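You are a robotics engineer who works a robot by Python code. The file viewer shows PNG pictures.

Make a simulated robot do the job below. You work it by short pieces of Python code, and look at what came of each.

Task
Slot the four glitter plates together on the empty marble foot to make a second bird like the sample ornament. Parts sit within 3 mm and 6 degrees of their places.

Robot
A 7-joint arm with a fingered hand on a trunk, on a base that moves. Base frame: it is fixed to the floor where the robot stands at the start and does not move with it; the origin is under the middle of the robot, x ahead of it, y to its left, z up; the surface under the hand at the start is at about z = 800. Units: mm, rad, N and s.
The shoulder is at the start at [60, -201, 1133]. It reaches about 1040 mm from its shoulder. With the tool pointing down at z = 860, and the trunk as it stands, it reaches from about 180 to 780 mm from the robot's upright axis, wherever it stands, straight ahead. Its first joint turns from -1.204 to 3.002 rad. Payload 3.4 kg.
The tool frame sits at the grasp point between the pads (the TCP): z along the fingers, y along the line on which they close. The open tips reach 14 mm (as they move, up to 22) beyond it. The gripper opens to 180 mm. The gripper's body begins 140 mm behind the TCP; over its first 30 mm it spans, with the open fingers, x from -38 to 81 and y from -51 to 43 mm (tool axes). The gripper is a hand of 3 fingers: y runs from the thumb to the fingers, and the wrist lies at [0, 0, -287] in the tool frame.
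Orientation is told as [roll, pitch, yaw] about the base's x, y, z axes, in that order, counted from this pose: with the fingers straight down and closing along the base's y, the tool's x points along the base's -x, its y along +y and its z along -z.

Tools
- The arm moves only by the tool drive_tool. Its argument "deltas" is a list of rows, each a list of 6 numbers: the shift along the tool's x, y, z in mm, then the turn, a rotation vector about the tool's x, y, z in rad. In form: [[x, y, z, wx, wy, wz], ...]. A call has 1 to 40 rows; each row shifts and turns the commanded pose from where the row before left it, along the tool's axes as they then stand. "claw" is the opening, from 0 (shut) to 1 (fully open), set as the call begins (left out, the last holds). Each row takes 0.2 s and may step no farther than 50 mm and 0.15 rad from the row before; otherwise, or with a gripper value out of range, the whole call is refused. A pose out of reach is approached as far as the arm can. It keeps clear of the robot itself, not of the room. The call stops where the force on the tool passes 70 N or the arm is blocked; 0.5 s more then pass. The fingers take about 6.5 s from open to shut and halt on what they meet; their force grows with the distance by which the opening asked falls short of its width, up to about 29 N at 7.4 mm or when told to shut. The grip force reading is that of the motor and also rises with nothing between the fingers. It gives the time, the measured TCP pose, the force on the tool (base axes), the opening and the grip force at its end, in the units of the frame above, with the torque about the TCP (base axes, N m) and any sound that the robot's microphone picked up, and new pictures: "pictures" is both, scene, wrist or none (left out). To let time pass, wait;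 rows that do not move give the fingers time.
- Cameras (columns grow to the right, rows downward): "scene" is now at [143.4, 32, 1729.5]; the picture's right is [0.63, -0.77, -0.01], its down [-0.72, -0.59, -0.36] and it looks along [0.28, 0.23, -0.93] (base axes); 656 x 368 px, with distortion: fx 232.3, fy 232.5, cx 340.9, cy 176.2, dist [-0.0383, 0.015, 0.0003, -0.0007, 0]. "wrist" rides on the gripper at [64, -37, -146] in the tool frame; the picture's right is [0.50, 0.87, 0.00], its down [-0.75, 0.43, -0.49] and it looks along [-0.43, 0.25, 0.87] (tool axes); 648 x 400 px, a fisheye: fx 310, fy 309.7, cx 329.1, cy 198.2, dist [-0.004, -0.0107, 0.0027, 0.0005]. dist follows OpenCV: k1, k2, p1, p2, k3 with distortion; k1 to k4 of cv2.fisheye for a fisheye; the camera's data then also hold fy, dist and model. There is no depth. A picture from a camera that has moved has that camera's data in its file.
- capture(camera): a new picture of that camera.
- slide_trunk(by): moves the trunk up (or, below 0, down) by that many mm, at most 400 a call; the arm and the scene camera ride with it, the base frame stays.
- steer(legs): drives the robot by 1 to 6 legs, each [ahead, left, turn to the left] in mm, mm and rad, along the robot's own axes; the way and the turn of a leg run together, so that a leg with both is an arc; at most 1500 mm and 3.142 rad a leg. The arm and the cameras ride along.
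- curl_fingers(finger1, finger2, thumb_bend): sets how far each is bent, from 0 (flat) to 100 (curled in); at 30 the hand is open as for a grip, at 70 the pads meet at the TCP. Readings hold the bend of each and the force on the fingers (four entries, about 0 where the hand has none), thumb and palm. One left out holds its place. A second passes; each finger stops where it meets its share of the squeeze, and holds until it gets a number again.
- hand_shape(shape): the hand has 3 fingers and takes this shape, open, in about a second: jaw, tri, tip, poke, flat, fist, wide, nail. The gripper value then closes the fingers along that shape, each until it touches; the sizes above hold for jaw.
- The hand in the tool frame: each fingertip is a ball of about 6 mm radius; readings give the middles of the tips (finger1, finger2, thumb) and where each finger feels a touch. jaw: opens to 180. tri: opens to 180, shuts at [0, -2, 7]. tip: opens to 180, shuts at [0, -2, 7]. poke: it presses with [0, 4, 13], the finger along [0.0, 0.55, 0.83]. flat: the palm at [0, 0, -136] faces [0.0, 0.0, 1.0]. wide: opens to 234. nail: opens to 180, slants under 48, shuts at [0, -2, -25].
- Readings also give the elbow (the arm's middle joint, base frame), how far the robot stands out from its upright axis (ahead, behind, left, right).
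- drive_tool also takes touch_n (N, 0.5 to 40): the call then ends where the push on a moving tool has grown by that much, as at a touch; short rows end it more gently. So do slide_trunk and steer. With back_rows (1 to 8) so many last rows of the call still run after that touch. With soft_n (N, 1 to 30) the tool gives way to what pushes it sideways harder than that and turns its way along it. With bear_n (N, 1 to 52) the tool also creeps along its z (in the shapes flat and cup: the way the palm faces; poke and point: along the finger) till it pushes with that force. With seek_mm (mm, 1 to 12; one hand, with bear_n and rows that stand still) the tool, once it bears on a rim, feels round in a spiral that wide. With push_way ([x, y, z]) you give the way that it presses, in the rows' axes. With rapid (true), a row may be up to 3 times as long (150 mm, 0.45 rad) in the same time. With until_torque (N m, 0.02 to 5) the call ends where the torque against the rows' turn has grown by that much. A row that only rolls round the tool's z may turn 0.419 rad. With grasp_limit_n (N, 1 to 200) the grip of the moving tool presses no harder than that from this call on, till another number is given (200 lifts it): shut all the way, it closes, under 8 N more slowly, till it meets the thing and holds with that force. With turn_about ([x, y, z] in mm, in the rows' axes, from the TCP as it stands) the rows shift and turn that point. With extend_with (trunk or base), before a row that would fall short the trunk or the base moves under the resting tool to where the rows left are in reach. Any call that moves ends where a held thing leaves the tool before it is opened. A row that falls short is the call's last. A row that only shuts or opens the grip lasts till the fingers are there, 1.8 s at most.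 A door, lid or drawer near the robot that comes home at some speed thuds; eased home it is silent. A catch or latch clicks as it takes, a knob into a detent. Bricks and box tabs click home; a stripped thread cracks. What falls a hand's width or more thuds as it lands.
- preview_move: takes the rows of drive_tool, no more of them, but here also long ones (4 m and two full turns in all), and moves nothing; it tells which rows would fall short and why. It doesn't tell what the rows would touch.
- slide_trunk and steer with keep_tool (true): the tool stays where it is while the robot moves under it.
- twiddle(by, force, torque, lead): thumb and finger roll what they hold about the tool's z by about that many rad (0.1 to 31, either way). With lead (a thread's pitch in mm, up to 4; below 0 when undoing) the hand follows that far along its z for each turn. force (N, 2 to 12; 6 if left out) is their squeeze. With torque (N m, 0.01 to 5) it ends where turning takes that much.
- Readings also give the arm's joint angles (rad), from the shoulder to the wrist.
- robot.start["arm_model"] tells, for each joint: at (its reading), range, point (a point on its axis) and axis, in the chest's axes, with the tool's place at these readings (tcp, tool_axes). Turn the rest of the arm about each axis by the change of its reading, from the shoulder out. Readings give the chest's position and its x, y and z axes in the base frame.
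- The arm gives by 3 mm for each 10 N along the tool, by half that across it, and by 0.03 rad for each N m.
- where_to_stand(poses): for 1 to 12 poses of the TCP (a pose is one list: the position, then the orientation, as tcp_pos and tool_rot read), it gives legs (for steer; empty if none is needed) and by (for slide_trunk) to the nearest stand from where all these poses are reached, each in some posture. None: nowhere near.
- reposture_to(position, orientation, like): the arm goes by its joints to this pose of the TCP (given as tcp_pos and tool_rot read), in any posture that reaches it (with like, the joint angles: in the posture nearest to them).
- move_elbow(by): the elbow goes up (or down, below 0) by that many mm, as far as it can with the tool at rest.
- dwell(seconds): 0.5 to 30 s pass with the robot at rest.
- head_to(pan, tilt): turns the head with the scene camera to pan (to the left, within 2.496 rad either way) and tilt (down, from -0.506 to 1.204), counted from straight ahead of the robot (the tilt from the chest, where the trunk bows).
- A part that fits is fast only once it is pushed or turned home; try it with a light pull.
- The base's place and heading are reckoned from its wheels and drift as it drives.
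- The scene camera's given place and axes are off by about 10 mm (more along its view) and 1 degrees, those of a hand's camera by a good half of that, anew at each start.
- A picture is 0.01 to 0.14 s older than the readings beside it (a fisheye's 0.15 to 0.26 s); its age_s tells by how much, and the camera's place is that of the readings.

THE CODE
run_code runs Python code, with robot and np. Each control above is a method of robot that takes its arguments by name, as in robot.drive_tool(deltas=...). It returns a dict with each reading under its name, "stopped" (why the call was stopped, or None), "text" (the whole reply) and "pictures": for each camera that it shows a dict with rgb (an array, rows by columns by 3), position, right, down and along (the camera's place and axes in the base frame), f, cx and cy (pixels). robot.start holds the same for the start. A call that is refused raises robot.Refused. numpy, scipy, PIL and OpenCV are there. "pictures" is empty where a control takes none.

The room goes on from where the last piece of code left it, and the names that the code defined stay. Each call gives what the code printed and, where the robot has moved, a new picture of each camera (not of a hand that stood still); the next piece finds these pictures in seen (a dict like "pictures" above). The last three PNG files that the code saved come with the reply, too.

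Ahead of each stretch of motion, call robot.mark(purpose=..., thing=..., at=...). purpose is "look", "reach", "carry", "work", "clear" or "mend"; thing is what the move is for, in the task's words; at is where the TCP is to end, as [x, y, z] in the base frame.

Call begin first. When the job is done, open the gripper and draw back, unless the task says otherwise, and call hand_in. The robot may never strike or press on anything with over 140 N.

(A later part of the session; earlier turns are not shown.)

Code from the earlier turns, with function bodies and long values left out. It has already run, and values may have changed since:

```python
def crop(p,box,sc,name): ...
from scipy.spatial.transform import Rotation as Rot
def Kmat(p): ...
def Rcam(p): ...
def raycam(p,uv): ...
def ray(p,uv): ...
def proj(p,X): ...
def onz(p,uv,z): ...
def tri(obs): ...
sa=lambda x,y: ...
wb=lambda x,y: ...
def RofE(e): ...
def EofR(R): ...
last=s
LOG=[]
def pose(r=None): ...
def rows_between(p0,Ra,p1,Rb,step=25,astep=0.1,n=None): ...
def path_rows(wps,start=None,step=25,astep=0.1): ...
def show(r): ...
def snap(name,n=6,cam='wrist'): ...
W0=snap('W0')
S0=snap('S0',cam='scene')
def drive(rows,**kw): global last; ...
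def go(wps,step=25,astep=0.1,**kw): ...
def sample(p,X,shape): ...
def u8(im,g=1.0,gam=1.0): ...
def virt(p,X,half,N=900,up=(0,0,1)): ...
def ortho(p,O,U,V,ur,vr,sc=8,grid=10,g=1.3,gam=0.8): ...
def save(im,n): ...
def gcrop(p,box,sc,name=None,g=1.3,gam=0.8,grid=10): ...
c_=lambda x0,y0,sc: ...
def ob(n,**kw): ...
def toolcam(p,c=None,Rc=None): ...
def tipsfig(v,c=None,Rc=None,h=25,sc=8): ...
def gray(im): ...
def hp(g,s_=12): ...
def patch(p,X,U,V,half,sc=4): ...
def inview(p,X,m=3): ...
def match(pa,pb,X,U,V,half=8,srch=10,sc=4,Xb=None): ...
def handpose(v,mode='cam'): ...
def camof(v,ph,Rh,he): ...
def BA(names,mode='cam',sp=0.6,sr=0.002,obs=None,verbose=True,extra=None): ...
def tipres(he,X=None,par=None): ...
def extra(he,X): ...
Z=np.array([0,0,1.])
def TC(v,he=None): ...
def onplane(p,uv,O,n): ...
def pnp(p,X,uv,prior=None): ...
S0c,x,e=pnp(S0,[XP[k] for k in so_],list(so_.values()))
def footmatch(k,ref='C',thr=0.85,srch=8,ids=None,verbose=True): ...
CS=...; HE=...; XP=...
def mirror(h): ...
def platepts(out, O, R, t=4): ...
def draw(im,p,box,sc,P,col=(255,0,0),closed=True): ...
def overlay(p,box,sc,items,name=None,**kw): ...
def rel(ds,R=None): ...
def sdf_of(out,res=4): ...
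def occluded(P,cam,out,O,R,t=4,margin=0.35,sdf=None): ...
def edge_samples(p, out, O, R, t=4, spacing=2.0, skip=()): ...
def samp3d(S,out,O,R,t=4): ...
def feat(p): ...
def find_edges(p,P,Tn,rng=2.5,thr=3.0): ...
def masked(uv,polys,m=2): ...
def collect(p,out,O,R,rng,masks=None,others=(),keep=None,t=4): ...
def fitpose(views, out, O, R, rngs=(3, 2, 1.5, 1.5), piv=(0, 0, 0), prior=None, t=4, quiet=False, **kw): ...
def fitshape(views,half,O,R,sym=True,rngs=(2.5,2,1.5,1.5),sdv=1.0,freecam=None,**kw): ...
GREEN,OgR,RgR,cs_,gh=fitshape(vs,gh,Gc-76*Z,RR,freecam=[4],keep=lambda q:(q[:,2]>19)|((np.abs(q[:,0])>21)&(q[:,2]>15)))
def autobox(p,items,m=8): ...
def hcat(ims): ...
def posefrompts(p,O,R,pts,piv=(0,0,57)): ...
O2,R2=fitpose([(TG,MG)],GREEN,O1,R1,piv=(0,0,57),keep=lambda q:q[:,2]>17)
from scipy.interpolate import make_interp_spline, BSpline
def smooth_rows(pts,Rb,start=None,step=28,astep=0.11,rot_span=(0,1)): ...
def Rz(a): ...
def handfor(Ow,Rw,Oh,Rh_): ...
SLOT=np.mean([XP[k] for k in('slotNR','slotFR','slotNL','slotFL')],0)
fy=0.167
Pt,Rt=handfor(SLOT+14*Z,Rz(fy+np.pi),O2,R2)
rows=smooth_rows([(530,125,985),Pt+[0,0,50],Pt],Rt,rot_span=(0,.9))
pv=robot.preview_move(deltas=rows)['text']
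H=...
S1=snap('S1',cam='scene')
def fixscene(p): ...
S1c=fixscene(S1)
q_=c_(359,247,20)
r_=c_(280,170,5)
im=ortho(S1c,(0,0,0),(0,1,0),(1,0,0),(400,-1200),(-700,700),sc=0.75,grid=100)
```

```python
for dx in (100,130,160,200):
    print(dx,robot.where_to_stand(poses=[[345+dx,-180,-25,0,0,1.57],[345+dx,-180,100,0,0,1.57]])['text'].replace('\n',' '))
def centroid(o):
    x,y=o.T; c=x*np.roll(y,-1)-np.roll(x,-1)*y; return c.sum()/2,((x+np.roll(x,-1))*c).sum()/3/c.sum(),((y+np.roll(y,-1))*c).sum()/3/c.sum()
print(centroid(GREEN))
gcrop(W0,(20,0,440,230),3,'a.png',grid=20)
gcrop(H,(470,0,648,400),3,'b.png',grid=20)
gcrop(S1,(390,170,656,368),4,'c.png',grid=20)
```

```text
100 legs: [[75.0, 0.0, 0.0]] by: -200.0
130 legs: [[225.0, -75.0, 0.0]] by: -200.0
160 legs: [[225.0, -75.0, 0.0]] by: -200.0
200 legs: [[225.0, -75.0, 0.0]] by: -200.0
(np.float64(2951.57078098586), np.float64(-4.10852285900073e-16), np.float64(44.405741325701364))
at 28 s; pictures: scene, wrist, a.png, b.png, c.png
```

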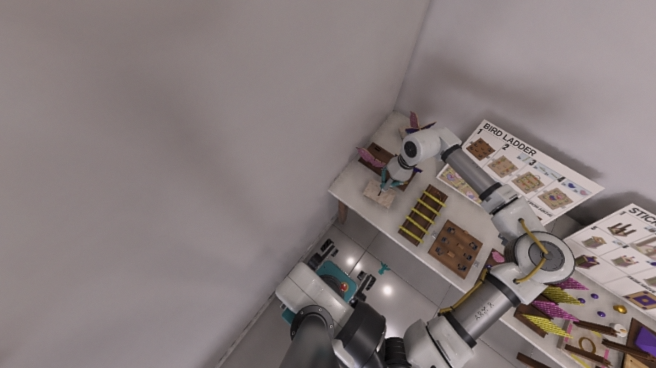

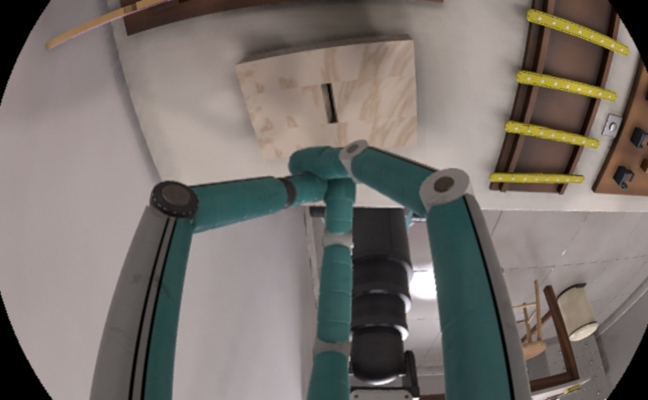

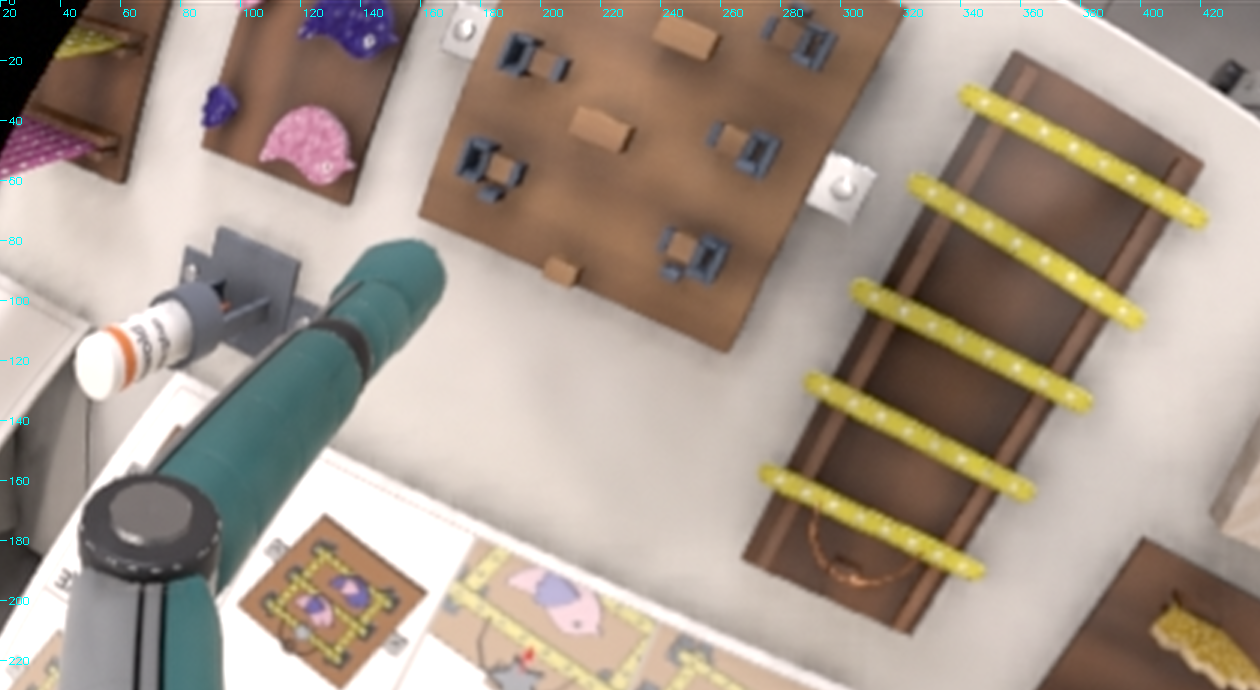

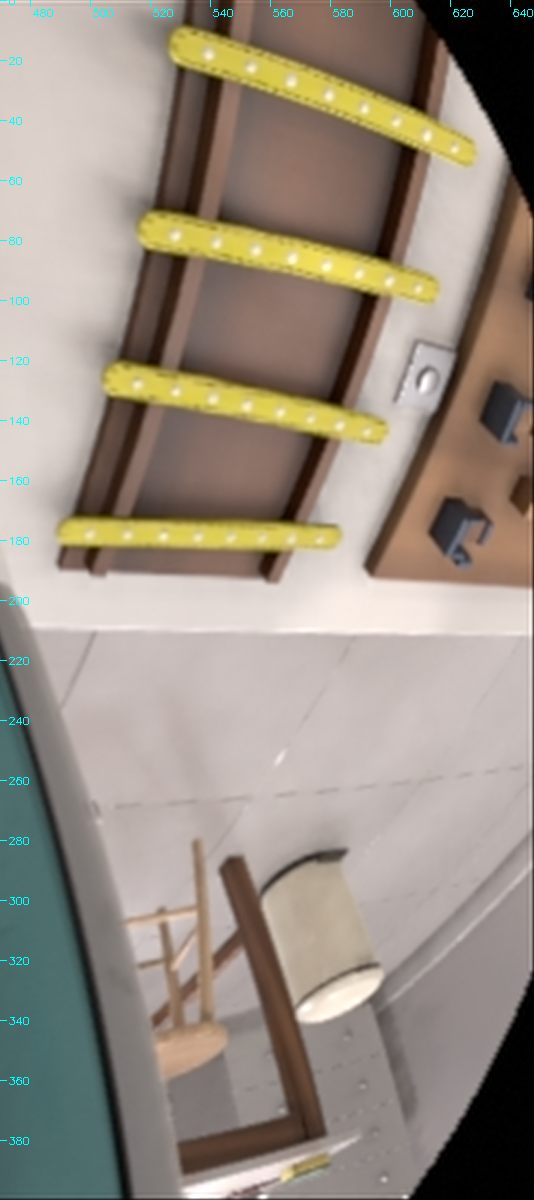

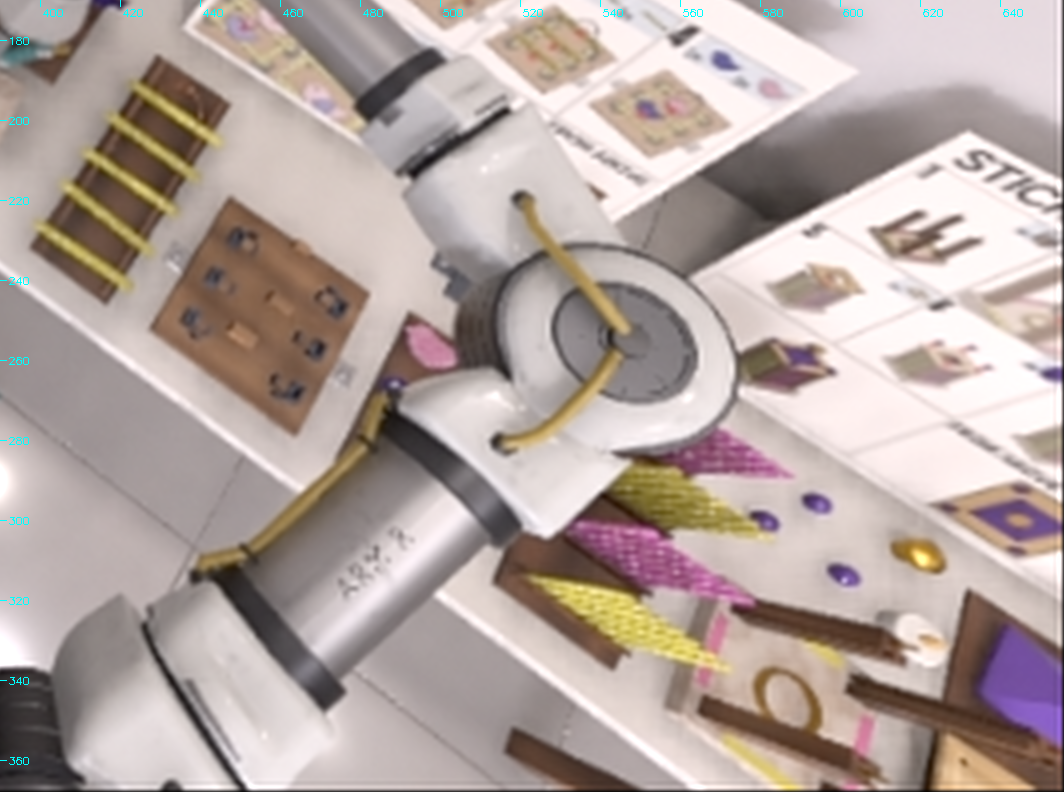

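```python
def call(fn,**kw):
    global last
    last=getattr(robot,fn)(**kw); LOG.append({k:v for k,v in last.items() if k!='pictures'}); show(last); return last
robot.mark(purpose='mend',thing='green glitter plate (stem) on the floor',at=[345,-220,0])
call('hand_shape',shape='nail')
call('steer',legs=[[-70,-30,0]]); print(last['robot x, y, heading'],last['stands out'])
rows=smooth_rows([(230,-60,920),(215,-430,880),(215,-430,720)],RofE((0,0,1.57)),step=45)
print(len(rows),robot.preview_move(deltas=rows)['text'])
```

```text
stopped None; t 28.6; tcp_pos [471.6, 84.4, 902.4]; tool_rot [0.025, -0.213, 2.616]; force [0.3, -0.3, 0.3]; torque [0.04, -0.02, -0.01]; grip_width 179.3; finger_force 0.1; finger forces [0.0, 0.1, 0.1, 0.0, 0.0, 0.0]; fingertips [[80.1, 46.5, 8.1], [-81.9, 47.4, 8.1], [0.3, -93.9, 8.5]]; joint angles [1.995, 0.283, -1.866, 1.545, -1.068, 1.374, 0.103]; elbow [423.5, -280.0, 1231.8]; chest position [44.2, -1.9, 1135.1]; 
stopped None; t 30.2; tcp_pos [399.6, 52.0, 901.4]; tool_rot [0.025, -0.213, 2.614]; force [0.0, 0.3, 0.0]; torque [0.03, -0.01, 0.0]; grip_width 179.5; finger_force 0.0; finger forces [0.0, 0.0, 0.0, 0.1, 0.1, 0.1]; fingertips [[82.9, 48.1, 8.3], [-83.9, 49.2, 7.7], [-0.4, -95.6, 7.3]]; joint angles [1.995, 0.283, -1.866, 1.546, -1.068, 1.374, 0.103]; elbow [349.3, -311.1, 1231.0]; chest position [-27.5, -33.2, 1135.7]; 
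[-72.4, -30.0, -0.002] [643.0, 276.0, 265.0, 357.0]
22 every row is in reach
fingertips at the last pose, as now bent (base frame): [[167.0, -513.0, 714.0], [167.0, -347.0, 714.0], [311.0, -431.0, 715.0]]
at 30 s; pictures: scene, wrist
```

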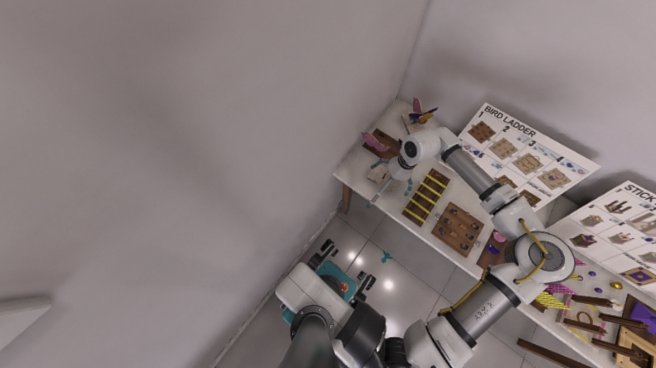

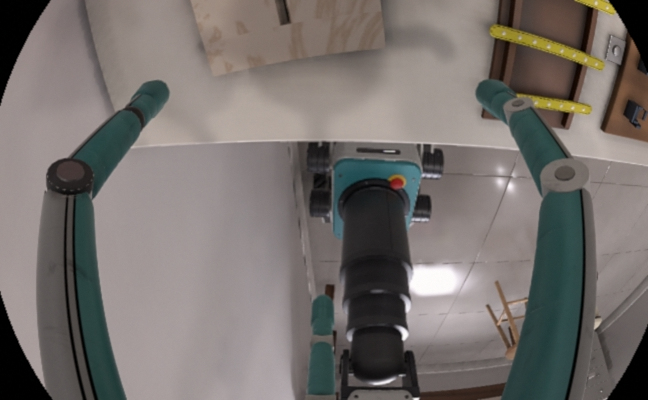

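```python
I_=snap('I'); S2=snap('S2',cam='scene'); S2c=fixscene(S2)
print(onz(S1c,[(517,355)],0),onz(S2c,[(520,343)],0),onz(S2c,[(386,256)],0))
AM=robot.start['arm_model']
def fk(q,r=None):
    r=r or last; T_=np.eye(3); t=np.zeros(3); pts=[];axs=[]
    for i in range(7):
        p=np.array(AM['point'][i]);a=np.array(AM['axis'][i]);a=a/np.linalg.norm(a)
        pts.append(T_@p+t);axs.append(T_@a)
        R=Rot.from_rotvec(a*(q[i]-AM['at'][i])).as_matrix(); t=T_@(p-R@p)+t; T_=T_@R
    Cx=np.array(r['chest axes']).T; cp=np.array(r['chest position'])
    return cp+Cx@(T_@AM['tcp']+t),Cx@T_@np.array(AM['tool_axes']).T,np.array(pts)@Cx.T+cp,np.array(axs)@Cx.T
print(fk(last['joint angles'])[0],fk(last['joint angles'])[2])
rows=smooth_rows([(230,-60,920),(215,-400,900),(215,-430,800)],RofE((0,0,1.57)),step=40)
drive(rows,claw=0.265); print(last['stands out'])
```

```text
[[  458.756 -1202.906     0.   ]] [[  457.605 -1222.906     0.   ]] [[ 340.942 -222.359    0.   ]]
[396.356  55.183 904.896] [[ -12.283 -154.725 1133.973]
 [ -12.482 -229.625 1134.004]
 [  93.733 -262.047 1165.724]
 [ 352.389 -308.094 1233.148]
 [ 422.955 -214.292 1219.694]
 [ 451.594   32.295 1185.876]
 [ 440.959   36.654 1132.048]]
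stopped None; t 35.3; tcp_pos [213.6, -430.2, 802.0]; tool_rot [-0.002, 0.0, 1.572]; force [0.0, -0.4, -0.4]; torque [0.01, -0.02, 0.0]; grip_width 48.4; finger_force 0.1; finger forces [0.1, 0.0, 0.1, 0.0, 0.1, 0.0]; fingertips [[26.1, 14.9, -23.8], [-25.9, 15.2, -24.3], [0.8, -30.0, -25.1]]; joint angles [2.187, 1.908, -2.072, 2.307, -1.723, 1.642, 0.431]; elbow [-94.0, -603.1, 1073.4]; chest position [-31.1, -37.5, 1136.0]; 
[388.0, 277.0, 265.0, 655.0]
at 35 s; pictures: scene, wrist
```

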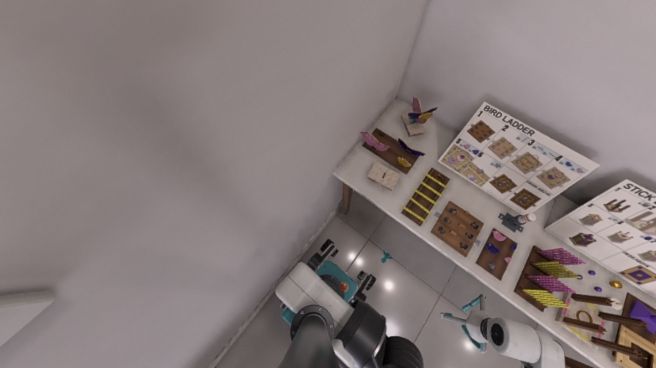

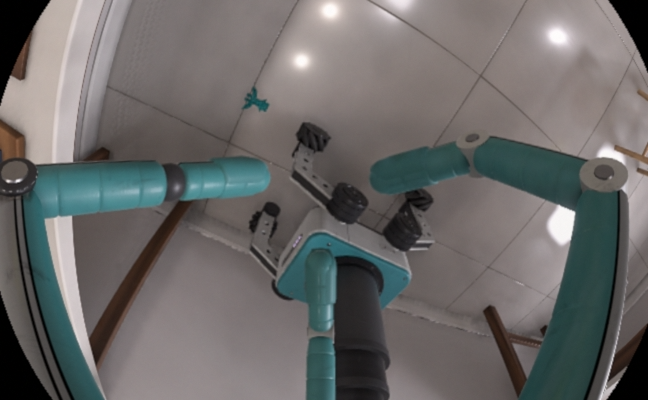

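```python
J=snap('J')
rows=smooth_rows([(215,-410,600),(270,-320,430)],RofE((0,0,1.57)),step=40)
pv=robot.preview_move(deltas=rows)['text']; print(pv)
if pv.startswith('every row'):
    drive(rows); print(last['stands out'],last['trunk travel left (down, up)'])
    if last['elbow'][0]<230:
        call('slide_trunk',by=-238); print(last['text'])
```

```text
every row is in reach
fingertips at the last pose, as now bent (base frame): [[256.0, -346.0, 454.0], [256.0, -294.0, 453.0], [301.0, -320.0, 454.0]]
stopped None; t 38.7; tcp_pos [268.0, -319.9, 430.1]; tool_rot [0.0, -0.001, 1.571]; force [-0.1, -0.9, -0.3]; torque [0.01, 0.02, 0.0]; grip_width 48.4; finger_force 0.1; finger forces [0.1, 0.1, 0.0, 0.0, 0.1, 0.1]; fingertips [[26.1, 14.9, -23.8], [-25.9, 15.2, -24.3], [0.8, -30.0, -25.1]]; joint angles [1.225, 0.937, -2.135, 1.667, -2.142, 0.714, 1.086]; elbow [200.4, -528.0, 1001.9]; chest position [-28.1, -37.0, 1134.4]; 
[459.0, 276.0, 265.0, 584.0] [-241.0, 301.0]
stopped None; t 42.2; tcp_pos [270.8, -320.8, 192.7]; tool_rot [-0.001, -0.005, 1.571]; force [-1.2, 0.7, 0.0]; torque [-0.01, -0.01, -0.01]; grip_width 48.4; finger_force 0.0; finger forces [0.0, 0.1, 0.0, 0.0, 0.0, 0.0]; fingertips [[26.1, 14.9, -23.8], [-25.9, 15.2, -24.3], [-0.2, -29.6, -23.9]]; joint angles [0.731, 1.152, -1.154, 1.936, -2.489, 0.962, 0.965]; elbow [151.5, -571.0, 710.4]; chest position [96.1, -35.3, 895.9]; 
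t: 42.2
tcp_pos: [270.8, -320.8, 192.7]
tool_rot: [-0.001, -0.005, 1.571]
force: [-1.2, 0.7, 0.0]
torque: [-0.01, -0.01, -0.01]
grip_width: 48.4
finger_force: 0.0
shape: nail
bend: [64.0, 64.0, 48.0]
finger forces: [0.0, 0.1, 0.0, 0.0, 0.0, 0.0]
fingertips: [[26.1, 14.9, -23.8], [-25.9, 15.2, -24.3], [-0.2, -29.6, -23.9]]
joint angles: [0.731, 1.152, -1.154, 1.936, -2.489, 0.962, 0.965]
elbow: [151.5, -571.0, 710.4]
trunk travel left (down, up): [-3.0, 539.0]
robot x, y, heading: [-72.4, -29.8, -0.002]
stands out: [587.0, 276.0, 265.0, 624.0]
chest position: [96.1, -35.3, 895.9]
chest axes: [[0.8331, 0.0014, -0.5531], [0.0018, 1.0, 0.0053], [0.5531, -0.0054, 0.8331]]
head pan, tilt: [0.686, 1.201]
at 42 s; pictures: scene, wrist
```

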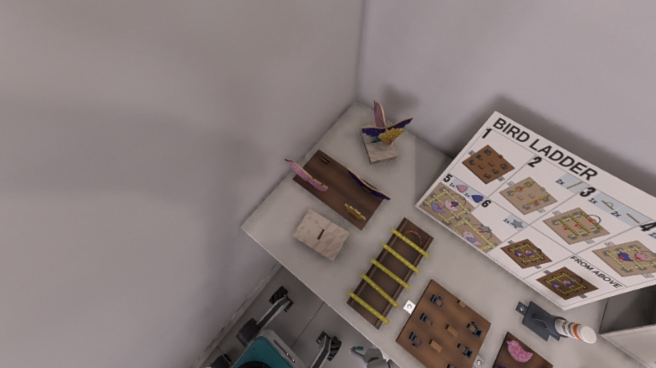

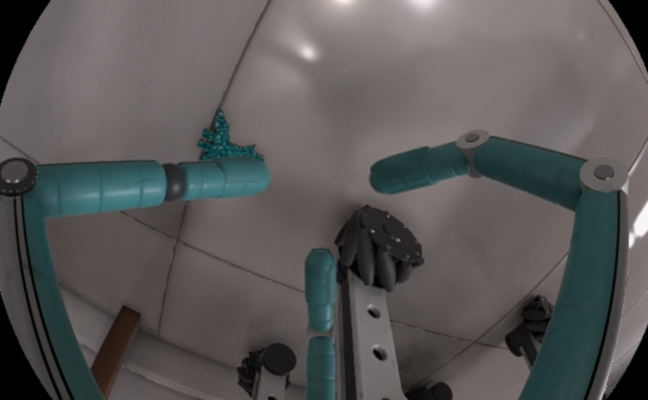

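```python
def take(n):
    v=snap(n); CS[n]=camof(v,*handpose(v,'avg'),HE); print(n,CS[n]['ph'],EofR(CS[n]['Rh'])); return v
K=take('K'); S3=snap('S3',cam='scene')
pts_=onz(CS['K'],[(220,110),(205,129),(200,144),(256,145)],4); print(pts_)
tgt=np.array([pts_[0][0]-16,pts_[0][1]+44,30]); print(tgt)
rows=smooth_rows([tgt+[0,0,80],tgt],RofE((0,0,1.57)),step=30)
pv=robot.preview_move(deltas=rows+[[0,0,50,0,0,0]])['text']; print(pv)
if pv.startswith('every row'):
    robot.mark(purpose='mend',thing='green glitter plate (stem) on the floor',at=[float(round(tgt[0])),float(round(tgt[1])),-18])
    drive(rows); L_=take('L'); gcrop(L_,(200,60,440,260),5,'a.png')
```

```text
K [ 270.067 -321.435  192.437] [-0.    -0.003  1.571]
[[ 367.519 -258.221    4.   ]
 [ 375.297 -229.07     4.   ]
 [ 374.28  -208.691    4.   ]
 [ 312.67  -240.048    4.   ]]
[ 351.519 -214.221   30.   ]
every row is in reach
fingertips at the last pose, as now bent (base frame): [[336.0, -241.0, 2.0], [336.0, -189.0, 2.0], [381.0, -216.0, 3.0]]
stopped None; t 45.6; tcp_pos [350.5, -215.8, 26.5]; tool_rot [-0.002, 0.003, 1.568]; force [0.2, 0.0, -0.8]; torque [0.03, -0.01, 0.01]; grip_width 48.4; finger_force 0.1; finger forces [0.0, 0.0, 0.0, 0.0, 0.0, 0.0]; fingertips [[26.1, 14.9, -23.8], [-25.9, 15.2, -24.3], [0.3, -30.3, -24.8]]; joint angles [0.833, 0.604, -1.176, 1.246, -2.538, 0.871, 0.791]; elbow [201.2, -424.7, 565.8]; chest position [95.9, -35.0, 897.5]; 
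L [ 350.482 -216.631   26.507] [-0.001  0.004  1.568]
at 46 s; pictures: scene, wrist, a.png
```

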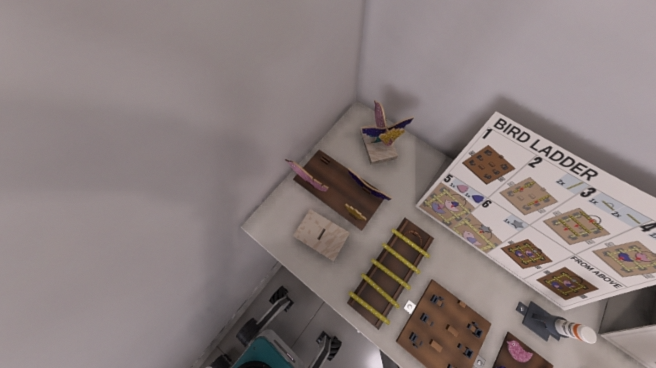

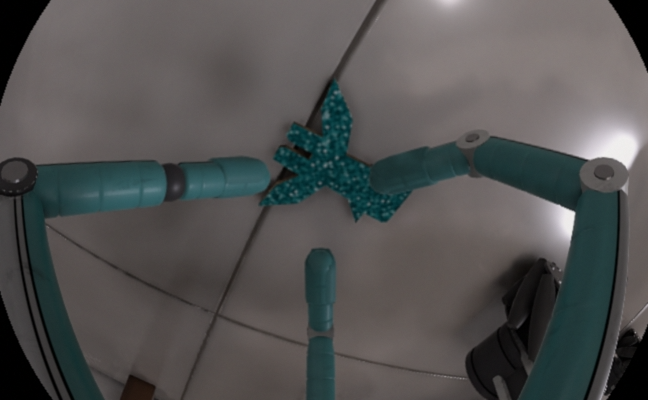

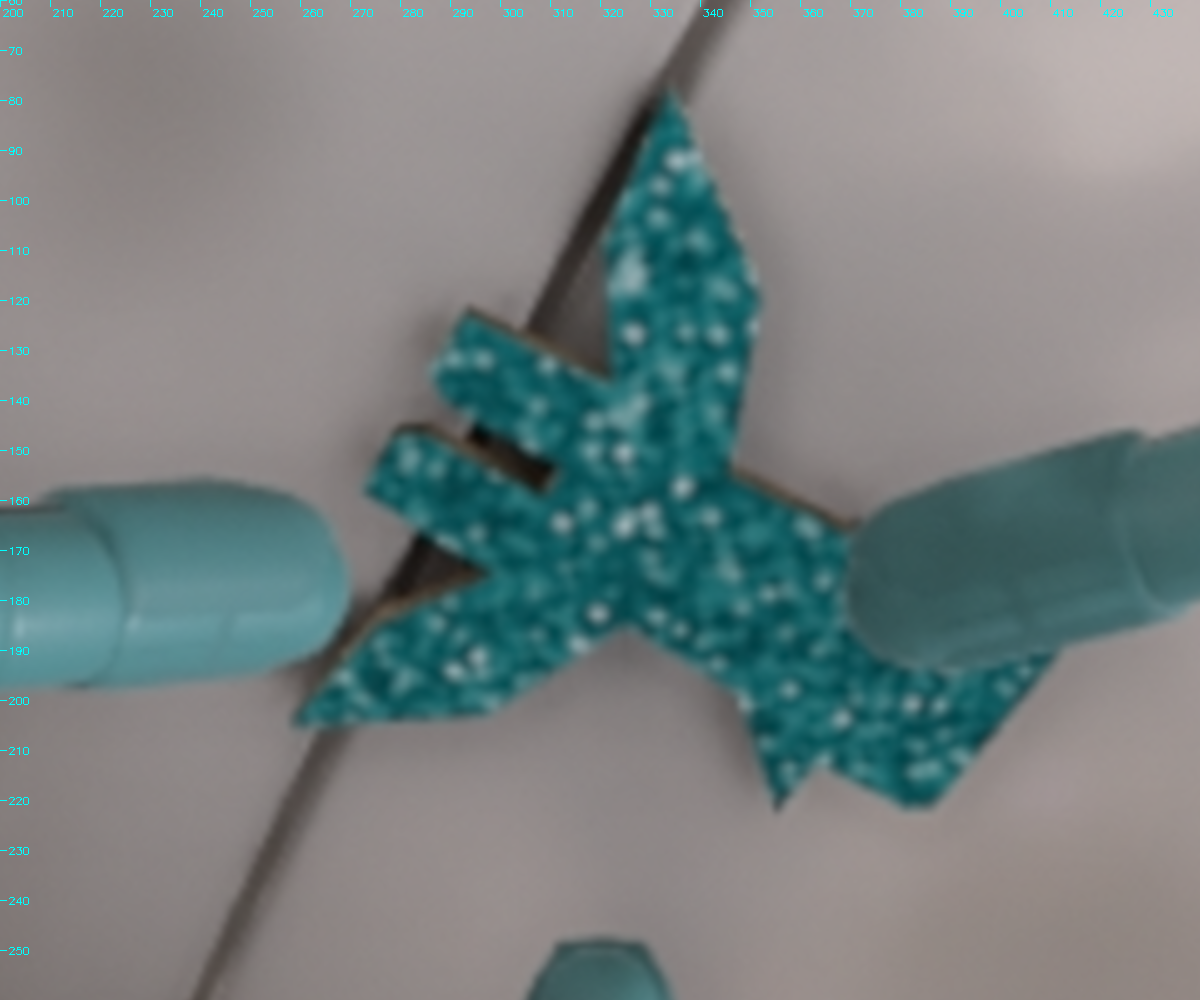

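```python
l_=c_(200,60,5)
Rf0=np.array([[0,1,0],[0,0,1],[1,0,0]],float).T   # u=+y, n=+z, up=+x
pts=[((-44,2,76.1),l_(668,85)),((44,2,76.1),l_(290,728)),((-12,2,82),l_(466,315)),((12,2,82),l_(362,490)),((10.6,2,48),l_(626,628)),((24.1,2,18.6),l_(778,815)),((-30.3,2,56.4),l_(763,292)),((30.3,2,56.4),l_(495,715))]
Of,Rf=posefrompts(CS['L'],np.array([295,-215,2.]),Rf0,pts); print(Of,Rf)
ML=[[l_(0,500),l_(200,475),l_(310,495),l_(352,570),l_(310,660),l_(0,690)],[l_(843,600),l_(862,520),l_(1000,465),l_(1200,420),l_(1200,600),l_(960,675),l_(870,655)]]
Of,Rf=fitpose([(CS['L'],ML)],GREEN,Of,Rf,piv=(0,0,50),keep=lambda q:q[:,2]>19); print(Of,Of+Rf@[0,0,59],Rf)
GREEN2,Of2,Rf2,cs_,gh2=fitshape([(CS['L'],ML)],gh,Of,Rf,sdv=1.0)
overlay(cs_[0],(240,70,430,235),6,[(GREEN2,Of2,Rf2)],'a.png')
print(tri([(CS['L'],l_(668,85)),(CS['K'],(220,109.5))]))
```

```text
pts res 1.76
[ 293.688 -217.187    4.795] [[ 0.014  0.013  1.   ]
 [ 1.     0.009 -0.014]
 [-0.009  1.    -0.013]]
n [242] rms px 0.5 dx [ 0.044  0.22   0.426 -0.006 -0.004  0.005] sd [0.121 0.327 0.069 0.006 0.001 0.006]
[ 294.118 -216.949    4.695] [ 353.107 -217.987    4.315] [[ 0.018  0.007  1.   ]
 [ 1.     0.004 -0.018]
 [-0.004  1.    -0.006]]
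n [246] rms 0.2604838769356038 pose [ 0.721 -2.22   0.002 -0.015 -0.005  0.017] t 4.43746061890678
[[12.5, 1.2], [14.7, 3.6], [15.2, 18.0], [23.6, 18.1], [12.1, 31.6], [10.7, 47.6], [29.7, 55.8], [44.0, 75.8], [27.2, 73.6], [13.3, 64.1], [11.8, 81.6], [4.4, 82.1], [2.2, 78.8], [2.0, 62.9]]
(array([ 368.254, -261.103,    6.971]), [3.15, 1.44])
at 46 s; pictures: a.png
```

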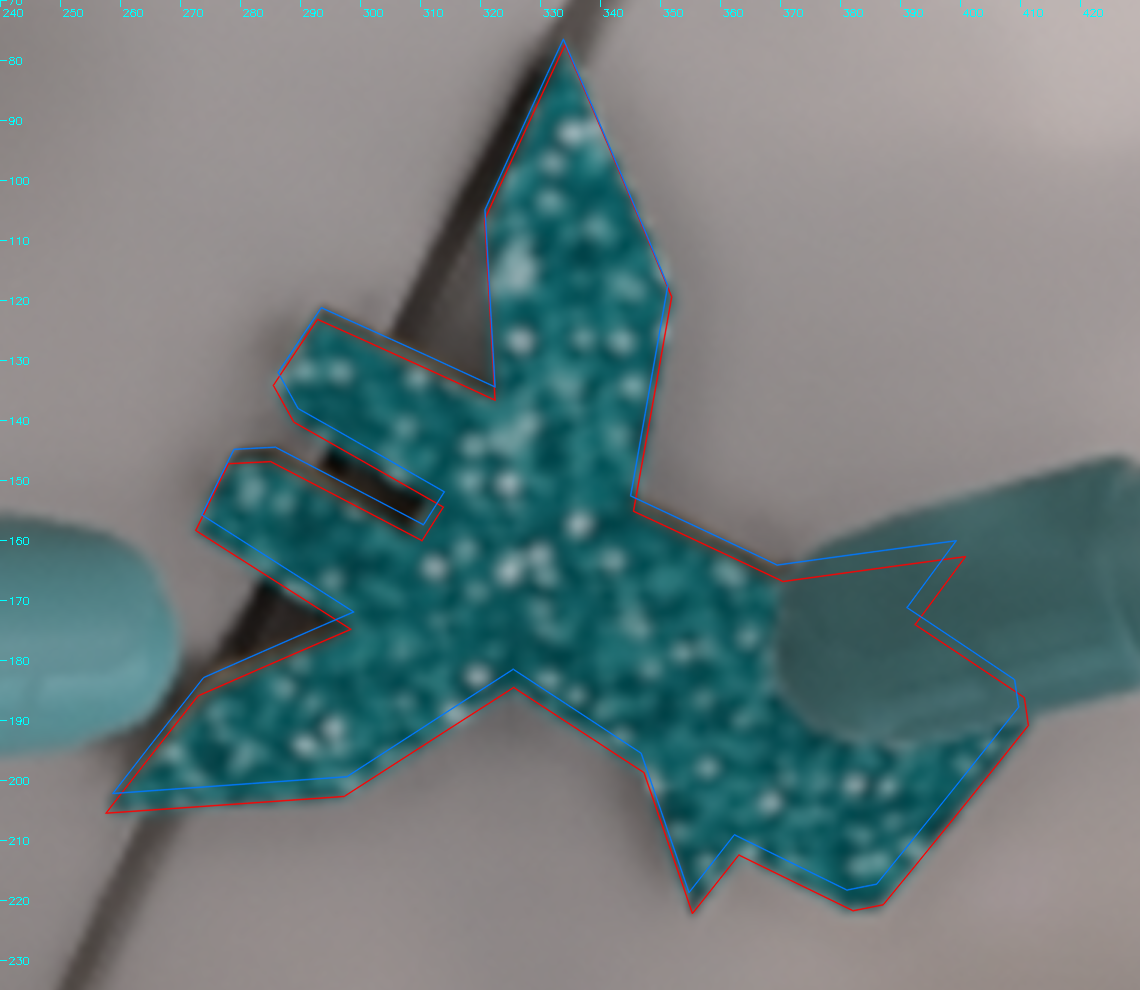

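```python
gh=np.array([(12.5,0.4),(14.8,3),(15,18.2),(24,18.2),(12,31.5),(10.7,47.8),(30,56),(44,76),(27,73.5),(13,63.8),(12,82),(4.2,82),(2.25,78.8),(2.25,63)]); GREEN=mirror(gh)
Of,Rf=fitpose([(CS['L'],ML)],GREEN,Of,Rf,piv=(0,0,50)); cF=Of+Rf@[0,0,59]; print(cF,Rf)
yawF=np.arctan2(Rf[1,2],Rf[0,2])+np.pi/2
Rfl=RofE((0,0,yawF)); Pf=np.array([cF[0],cF[1],-7.])
drive(smooth_rows([Pf+[0,0,12],Pf],Rfl,start=(CS['L']['ph'],CS['L']['Rh']),step=8),touch_n=4)
M=take('M')
Of,Rf=fitpose([(CS['M'],ML+[[(304,290),(304,258),(311,247),(329,247),(337,258),(337,290)]])],GREEN,Of,Rf,piv=(0,0,50),rngs=(5,3,2,1.5))
print('tool in plate frame',(CS['M']['ph']-Of)@Rf,(np.array(last['fingertips'])@CS['M']['Rh'].T+CS['M']['ph']-Of)@Rf)
overlay(CS['M'],(210,70,460,290),5,[(GREEN,Of,Rf)],'a.png')
```

```text
n [234] rms px 0.41 dx [ 0.783 -2.108 -0.134 -0.027 -0.009  0.028] sd [0.098 0.233 0.07  0.003 0.001 0.005]
[ 352.97  -217.29     2.447] [[ 0.026 -0.021  0.999]
 [ 0.999 -0.023 -0.026]
 [ 0.024  1.     0.021]]
stopped None; t 47.6; tcp_pos [352.9, -216.3, -6.2]; tool_rot [0.008, 0.0, 1.543]; force [-0.3, 0.2, 0.8]; torque [0.02, 0.0, 0.02]; grip_width 48.4; finger_force 0.0; finger forces [0.1, 0.1, 0.0, 0.0, 0.1, 0.0]; fingertips [[26.1, 14.9, -23.8], [-25.9, 15.2, -24.3], [0.3, -30.3, -24.8]]; joint angles [0.831, 0.529, -1.166, 1.073, -2.506, 0.789, 0.731]; elbow [206.9, -401.3, 555.0]; chest position [96.0, -34.9, 897.4]; 
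M [ 352.486 -216.667   -6.376] [ 0.007 -0.     1.542]
n [360] rms px 0.39 dx [ 0.327 -0.109  0.345  0.001 -0.002 -0.009] sd [0.075 0.172 0.077 0.002 0.001 0.003]
tool in plate frame [ 0.166 -8.701 57.986] [[-25.562  15.863  43.691]
 [ 26.44   15.601  43.446]
 [  0.197  15.302  88.923]]
at 48 s; pictures: scene, wrist, a.png
```

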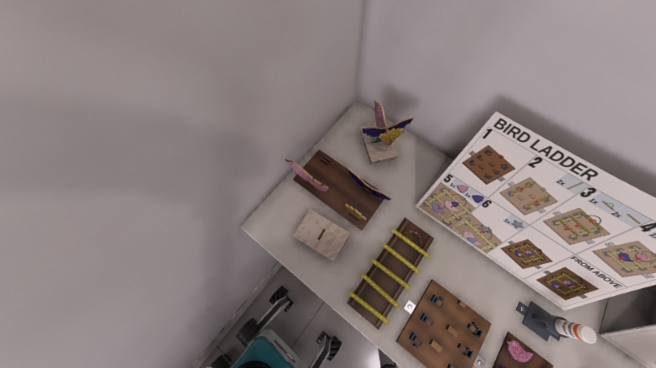

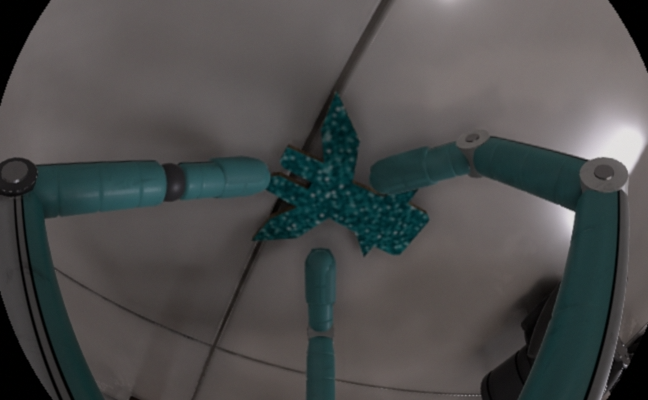

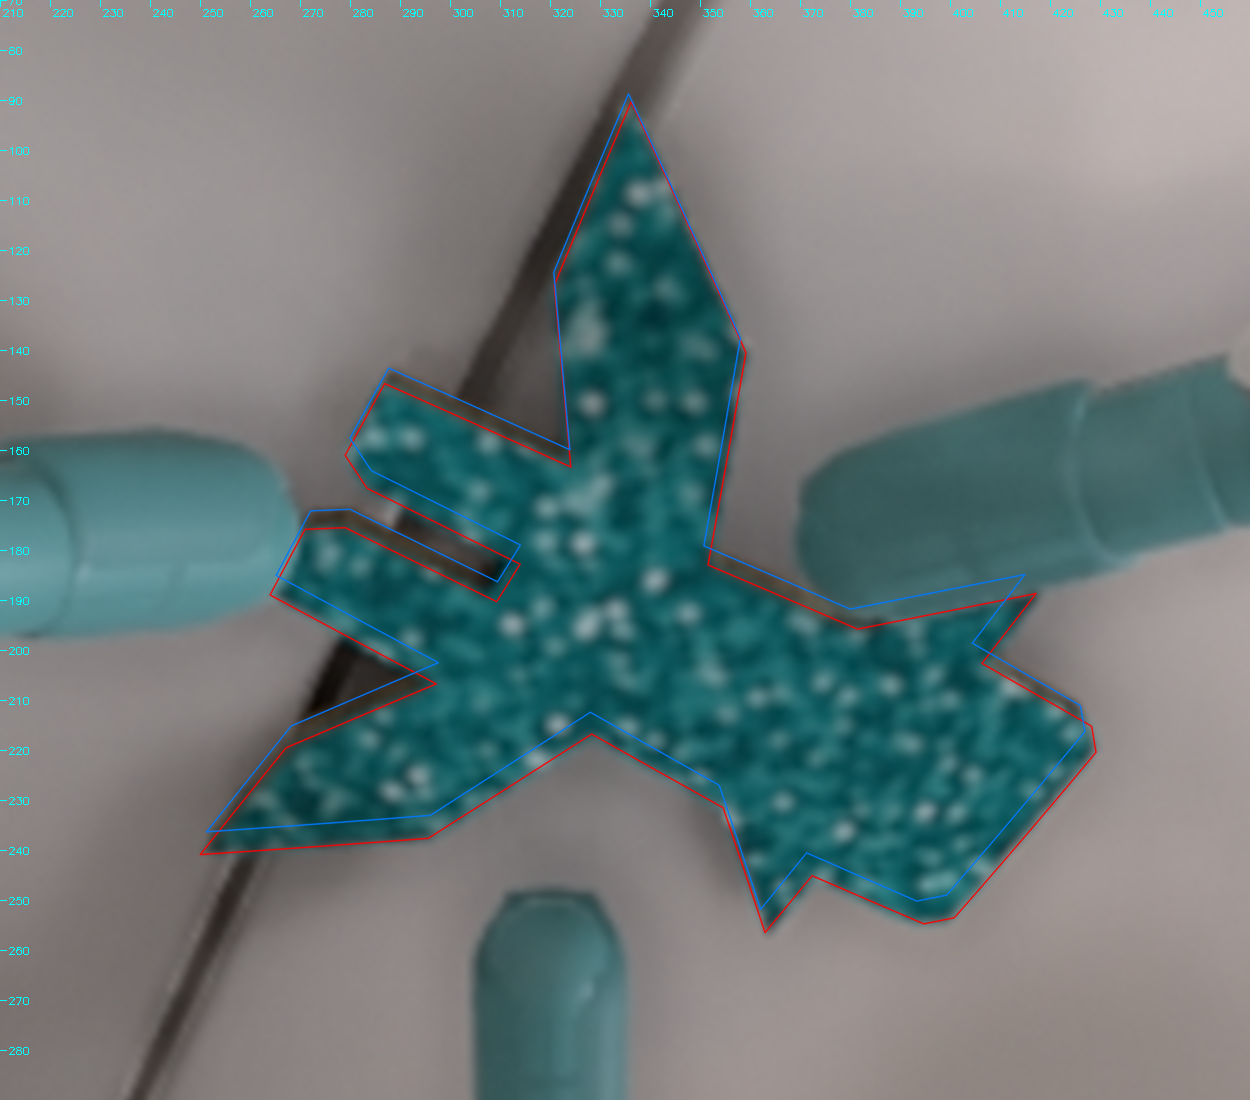

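```python
drive([[0,-0.4,3,0,0,0],[0,-0.4,3,0,0,0],[0,0,2,0,0,0]]+[[0,0,1,0,0,0]]*10,touch_n=2.5)
print(last['text'])
N_=take('N')
MN=ML+[[(304,290),(304,258),(311,247),(329,247),(337,258),(337,290)]]
Of,Rf=fitpose([(CS['N'],MN)],GREEN,Of,Rf,piv=(0,0,50),rngs=(5,3,2,1.5))
print('tool in plate frame',(CS['N']['ph']-Of)@Rf,(np.array(last['fingertips'])@CS['N']['Rh'].T+CS['N']['ph']-Of)@Rf)
gcrop(N_,(210,70,460,290),5,'a.png')
```

```text
stopped stopped in row 10: the force on the tool changed by as much as was asked; the commanded pose now lies on the row's line, as far along as the tool got; t 50.0; tcp_pos [354.6, -216.6, -16.8]; tool_rot [0.005, -0.001, 1.541]; force [-0.2, -0.2, 1.5]; torque [-0.03, -0.04, 0.01]; grip_width 47.8; finger_force 0.0; finger forces [0.1, 0.1, 0.0, 0.0, 1.6, 0.0]; fingertips [[26.1, 14.9, -23.8], [-25.9, 15.2, -24.3], [0.3, -30.3, -24.8]]; joint angles [0.833, 0.503, -1.162, 1.011, -2.496, 0.756, 0.703]; elbow [207.5, -389.9, 548.4]; chest position [95.9, -34.8, 897.5]; 
t: 50.0
tcp_pos: [354.6, -216.6, -16.8]
tool_rot: [0.005, -0.001, 1.541]
force: [-0.2, -0.2, 1.5]
torque: [-0.03, -0.04, 0.01]
grip_width: 47.8
finger_force: 0.0
shape: nail
bend: [64.0, 64.0, 48.0]
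finger forces: [0.1, 0.1, 0.0, 0.0, 1.6, 0.0]
fingertips: [[26.1, 14.9, -23.8], [-25.9, 15.2, -24.3], [0.3, -30.3, -24.8]]
touch: [-, -, [-0.1, -30.1, -16.9]]
joint angles: [0.833, 0.503, -1.162, 1.011, -2.496, 0.756, 0.703]
elbow: [207.5, -389.9, 548.4]
joints allow a turn about the tool's z of: [2.793, -4.363]
trunk travel left (down, up): [-4.0, 539.0]
robot x, y, heading: [-72.5, -29.8, -0.002]
stands out: [587.0, 276.0, 265.0, 444.0]
chest position: [95.9, -34.8, 897.5]
chest axes: [[0.8333, 0.0006, -0.5529], [0.0018, 1.0, 0.0038], [0.5529, -0.0041, 0.8332]]
head pan, tilt: [0.686, 1.201]
stopped in row 10: the force on the tool changed by as much as was asked; the commanded pose now lies on the row's line, as far along as the tool got
N [ 353.97  -217.035  -17.237] [0.005 0.    1.541]
n [436] rms px 0.4 dx [-0.042  1.931  0.746  0.006  0.002 -0.006] sd [0.071 0.142 0.068 0.002 0.001 0.002]
tool in plate frame [ -0.181 -21.46   58.664] [[-25.996   2.844  44.085]
 [ 26.007   2.863  44.005]
 [ -0.378   2.799  89.4  ]]
at 50 s; pictures: scene, wrist, a.png
```

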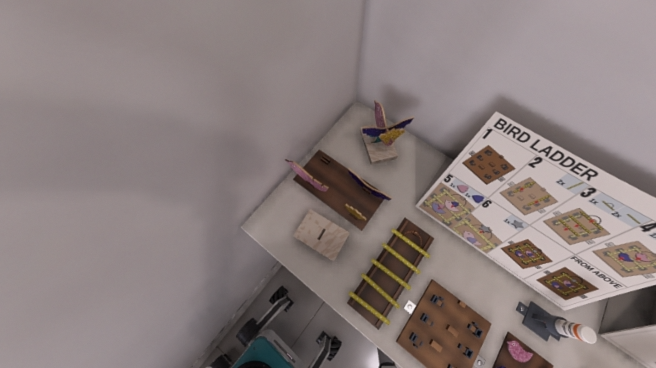

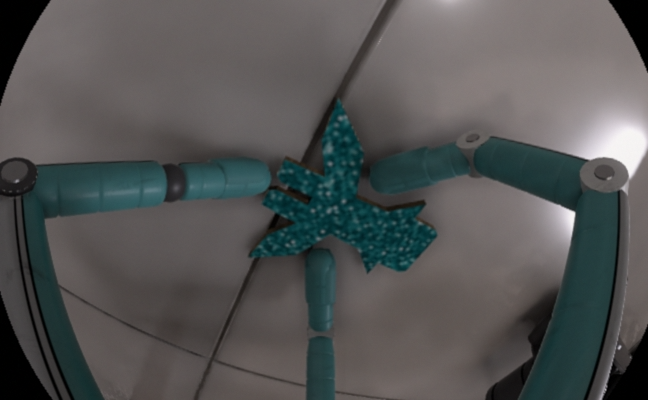

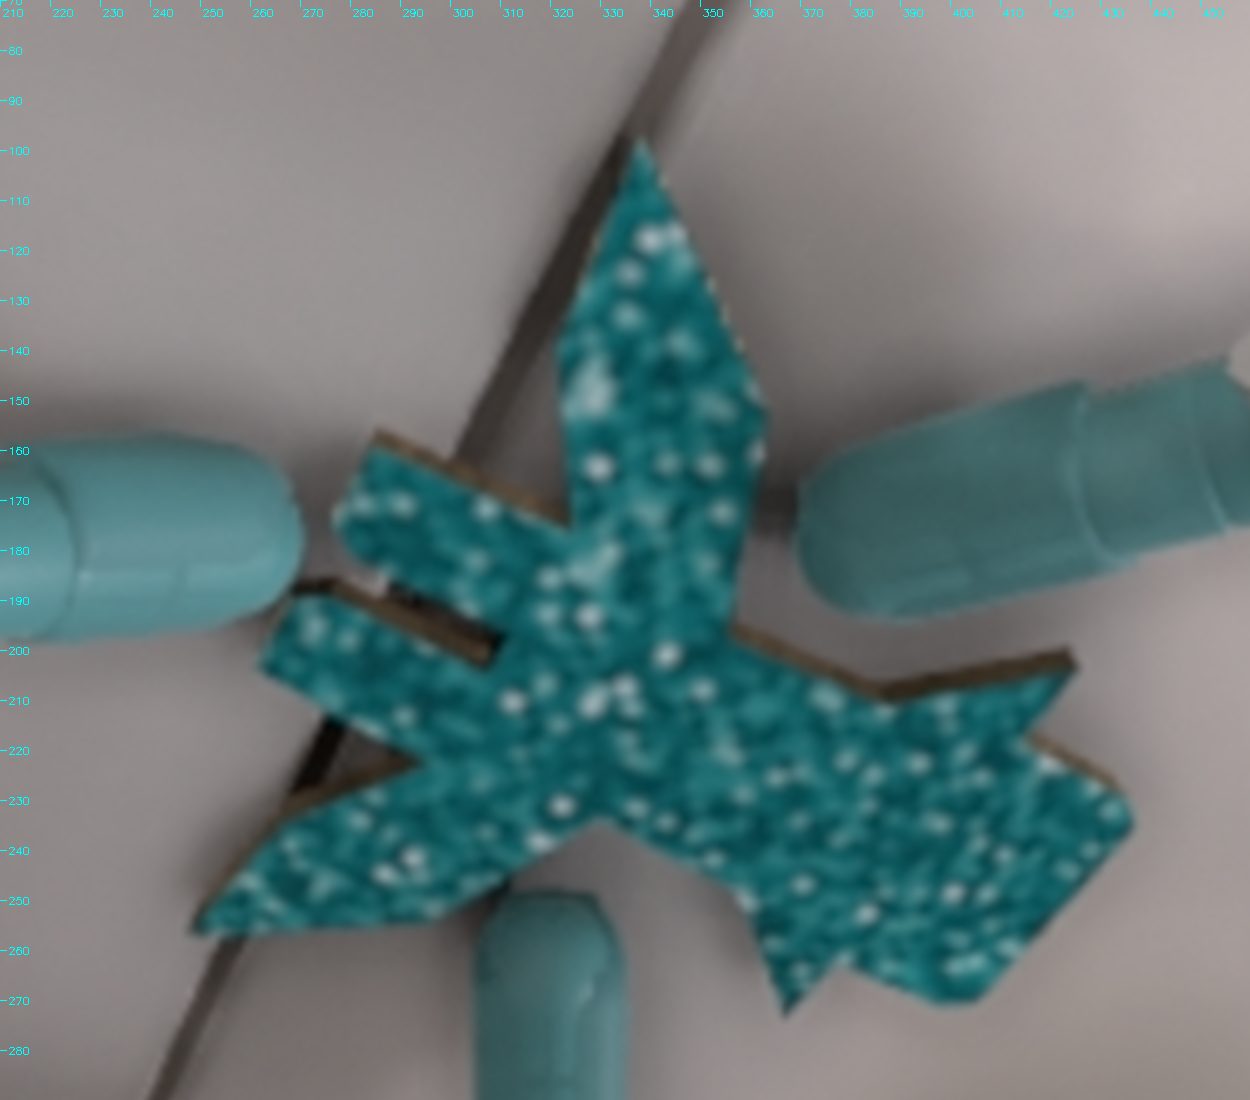

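```python
drive([[0,0,0,0,0,0]]*8,claw=0.0,grasp_limit_n=5,bear_n=3)
print(last['text'])
O_=take('O')
gcrop(O_,(210,70,460,290),5,'a.png')
```

```text
stopped None; t 52.8; tcp_pos [354.2, -216.1, -16.9]; tool_rot [0.002, 0.0, 1.544]; force [-1.9, -0.4, 2.0]; torque [0.02, -0.07, -0.01]; grip_width 34.2; finger_force 4.8; finger forces [4.5, 4.3, 0.0, 0.1, 9.0, 0.0]; fingertips [[18.2, 11.8, -25.2], [-19.6, 13.1, -24.5], [-0.3, -22.3, -25.0]]; joint angles [0.831, 0.501, -1.162, 1.012, -2.499, 0.756, 0.705]; elbow [207.5, -389.9, 548.4]; chest position [95.8, -34.7, 897.5]; 
t: 52.8
tcp_pos: [354.2, -216.1, -16.9]
tool_rot: [0.002, 0.0, 1.544]
force: [-1.9, -0.4, 2.0]
mean force: [-1.02, 0.06, 3.01]
torque: [0.02, -0.07, -0.01]
grip_width: 34.2
finger_force: 4.8
shape: nail
bend: [68.0, 68.0, 48.0]
finger forces: [4.5, 4.3, 0.0, 0.1, 9.0, 0.0]
fingertips: [[18.2, 11.8, -25.2], [-19.6, 13.1, -24.5], [-0.3, -22.3, -25.0]]
touch: [[17.7, 6.9, -19.4], [-19.2, 8.3, -19.2], [0.0, -22.2, -20.6]]
joint angles: [0.831, 0.501, -1.162, 1.012, -2.499, 0.756, 0.705]
elbow: [207.5, -389.9, 548.4]
joints allow a turn about the tool's z of: [2.793, -4.363]
trunk travel left (down, up): [-4.0, 539.0]
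robot x, y, heading: [-72.5, -29.8, -0.002]
stands out: [587.0, 276.0, 265.0, 444.0]
chest position: [95.8, -34.7, 897.5]
chest axes: [[0.8333, 0.0005, -0.5528], [0.0018, 1.0, 0.0037], [0.5528, -0.0041, 0.8333]]
head pan, tilt: [0.686, 1.201]
O [ 353.571 -216.136  -16.672] [0.003 0.001 1.543]
at 53 s; pictures: scene, wrist, a.png
```

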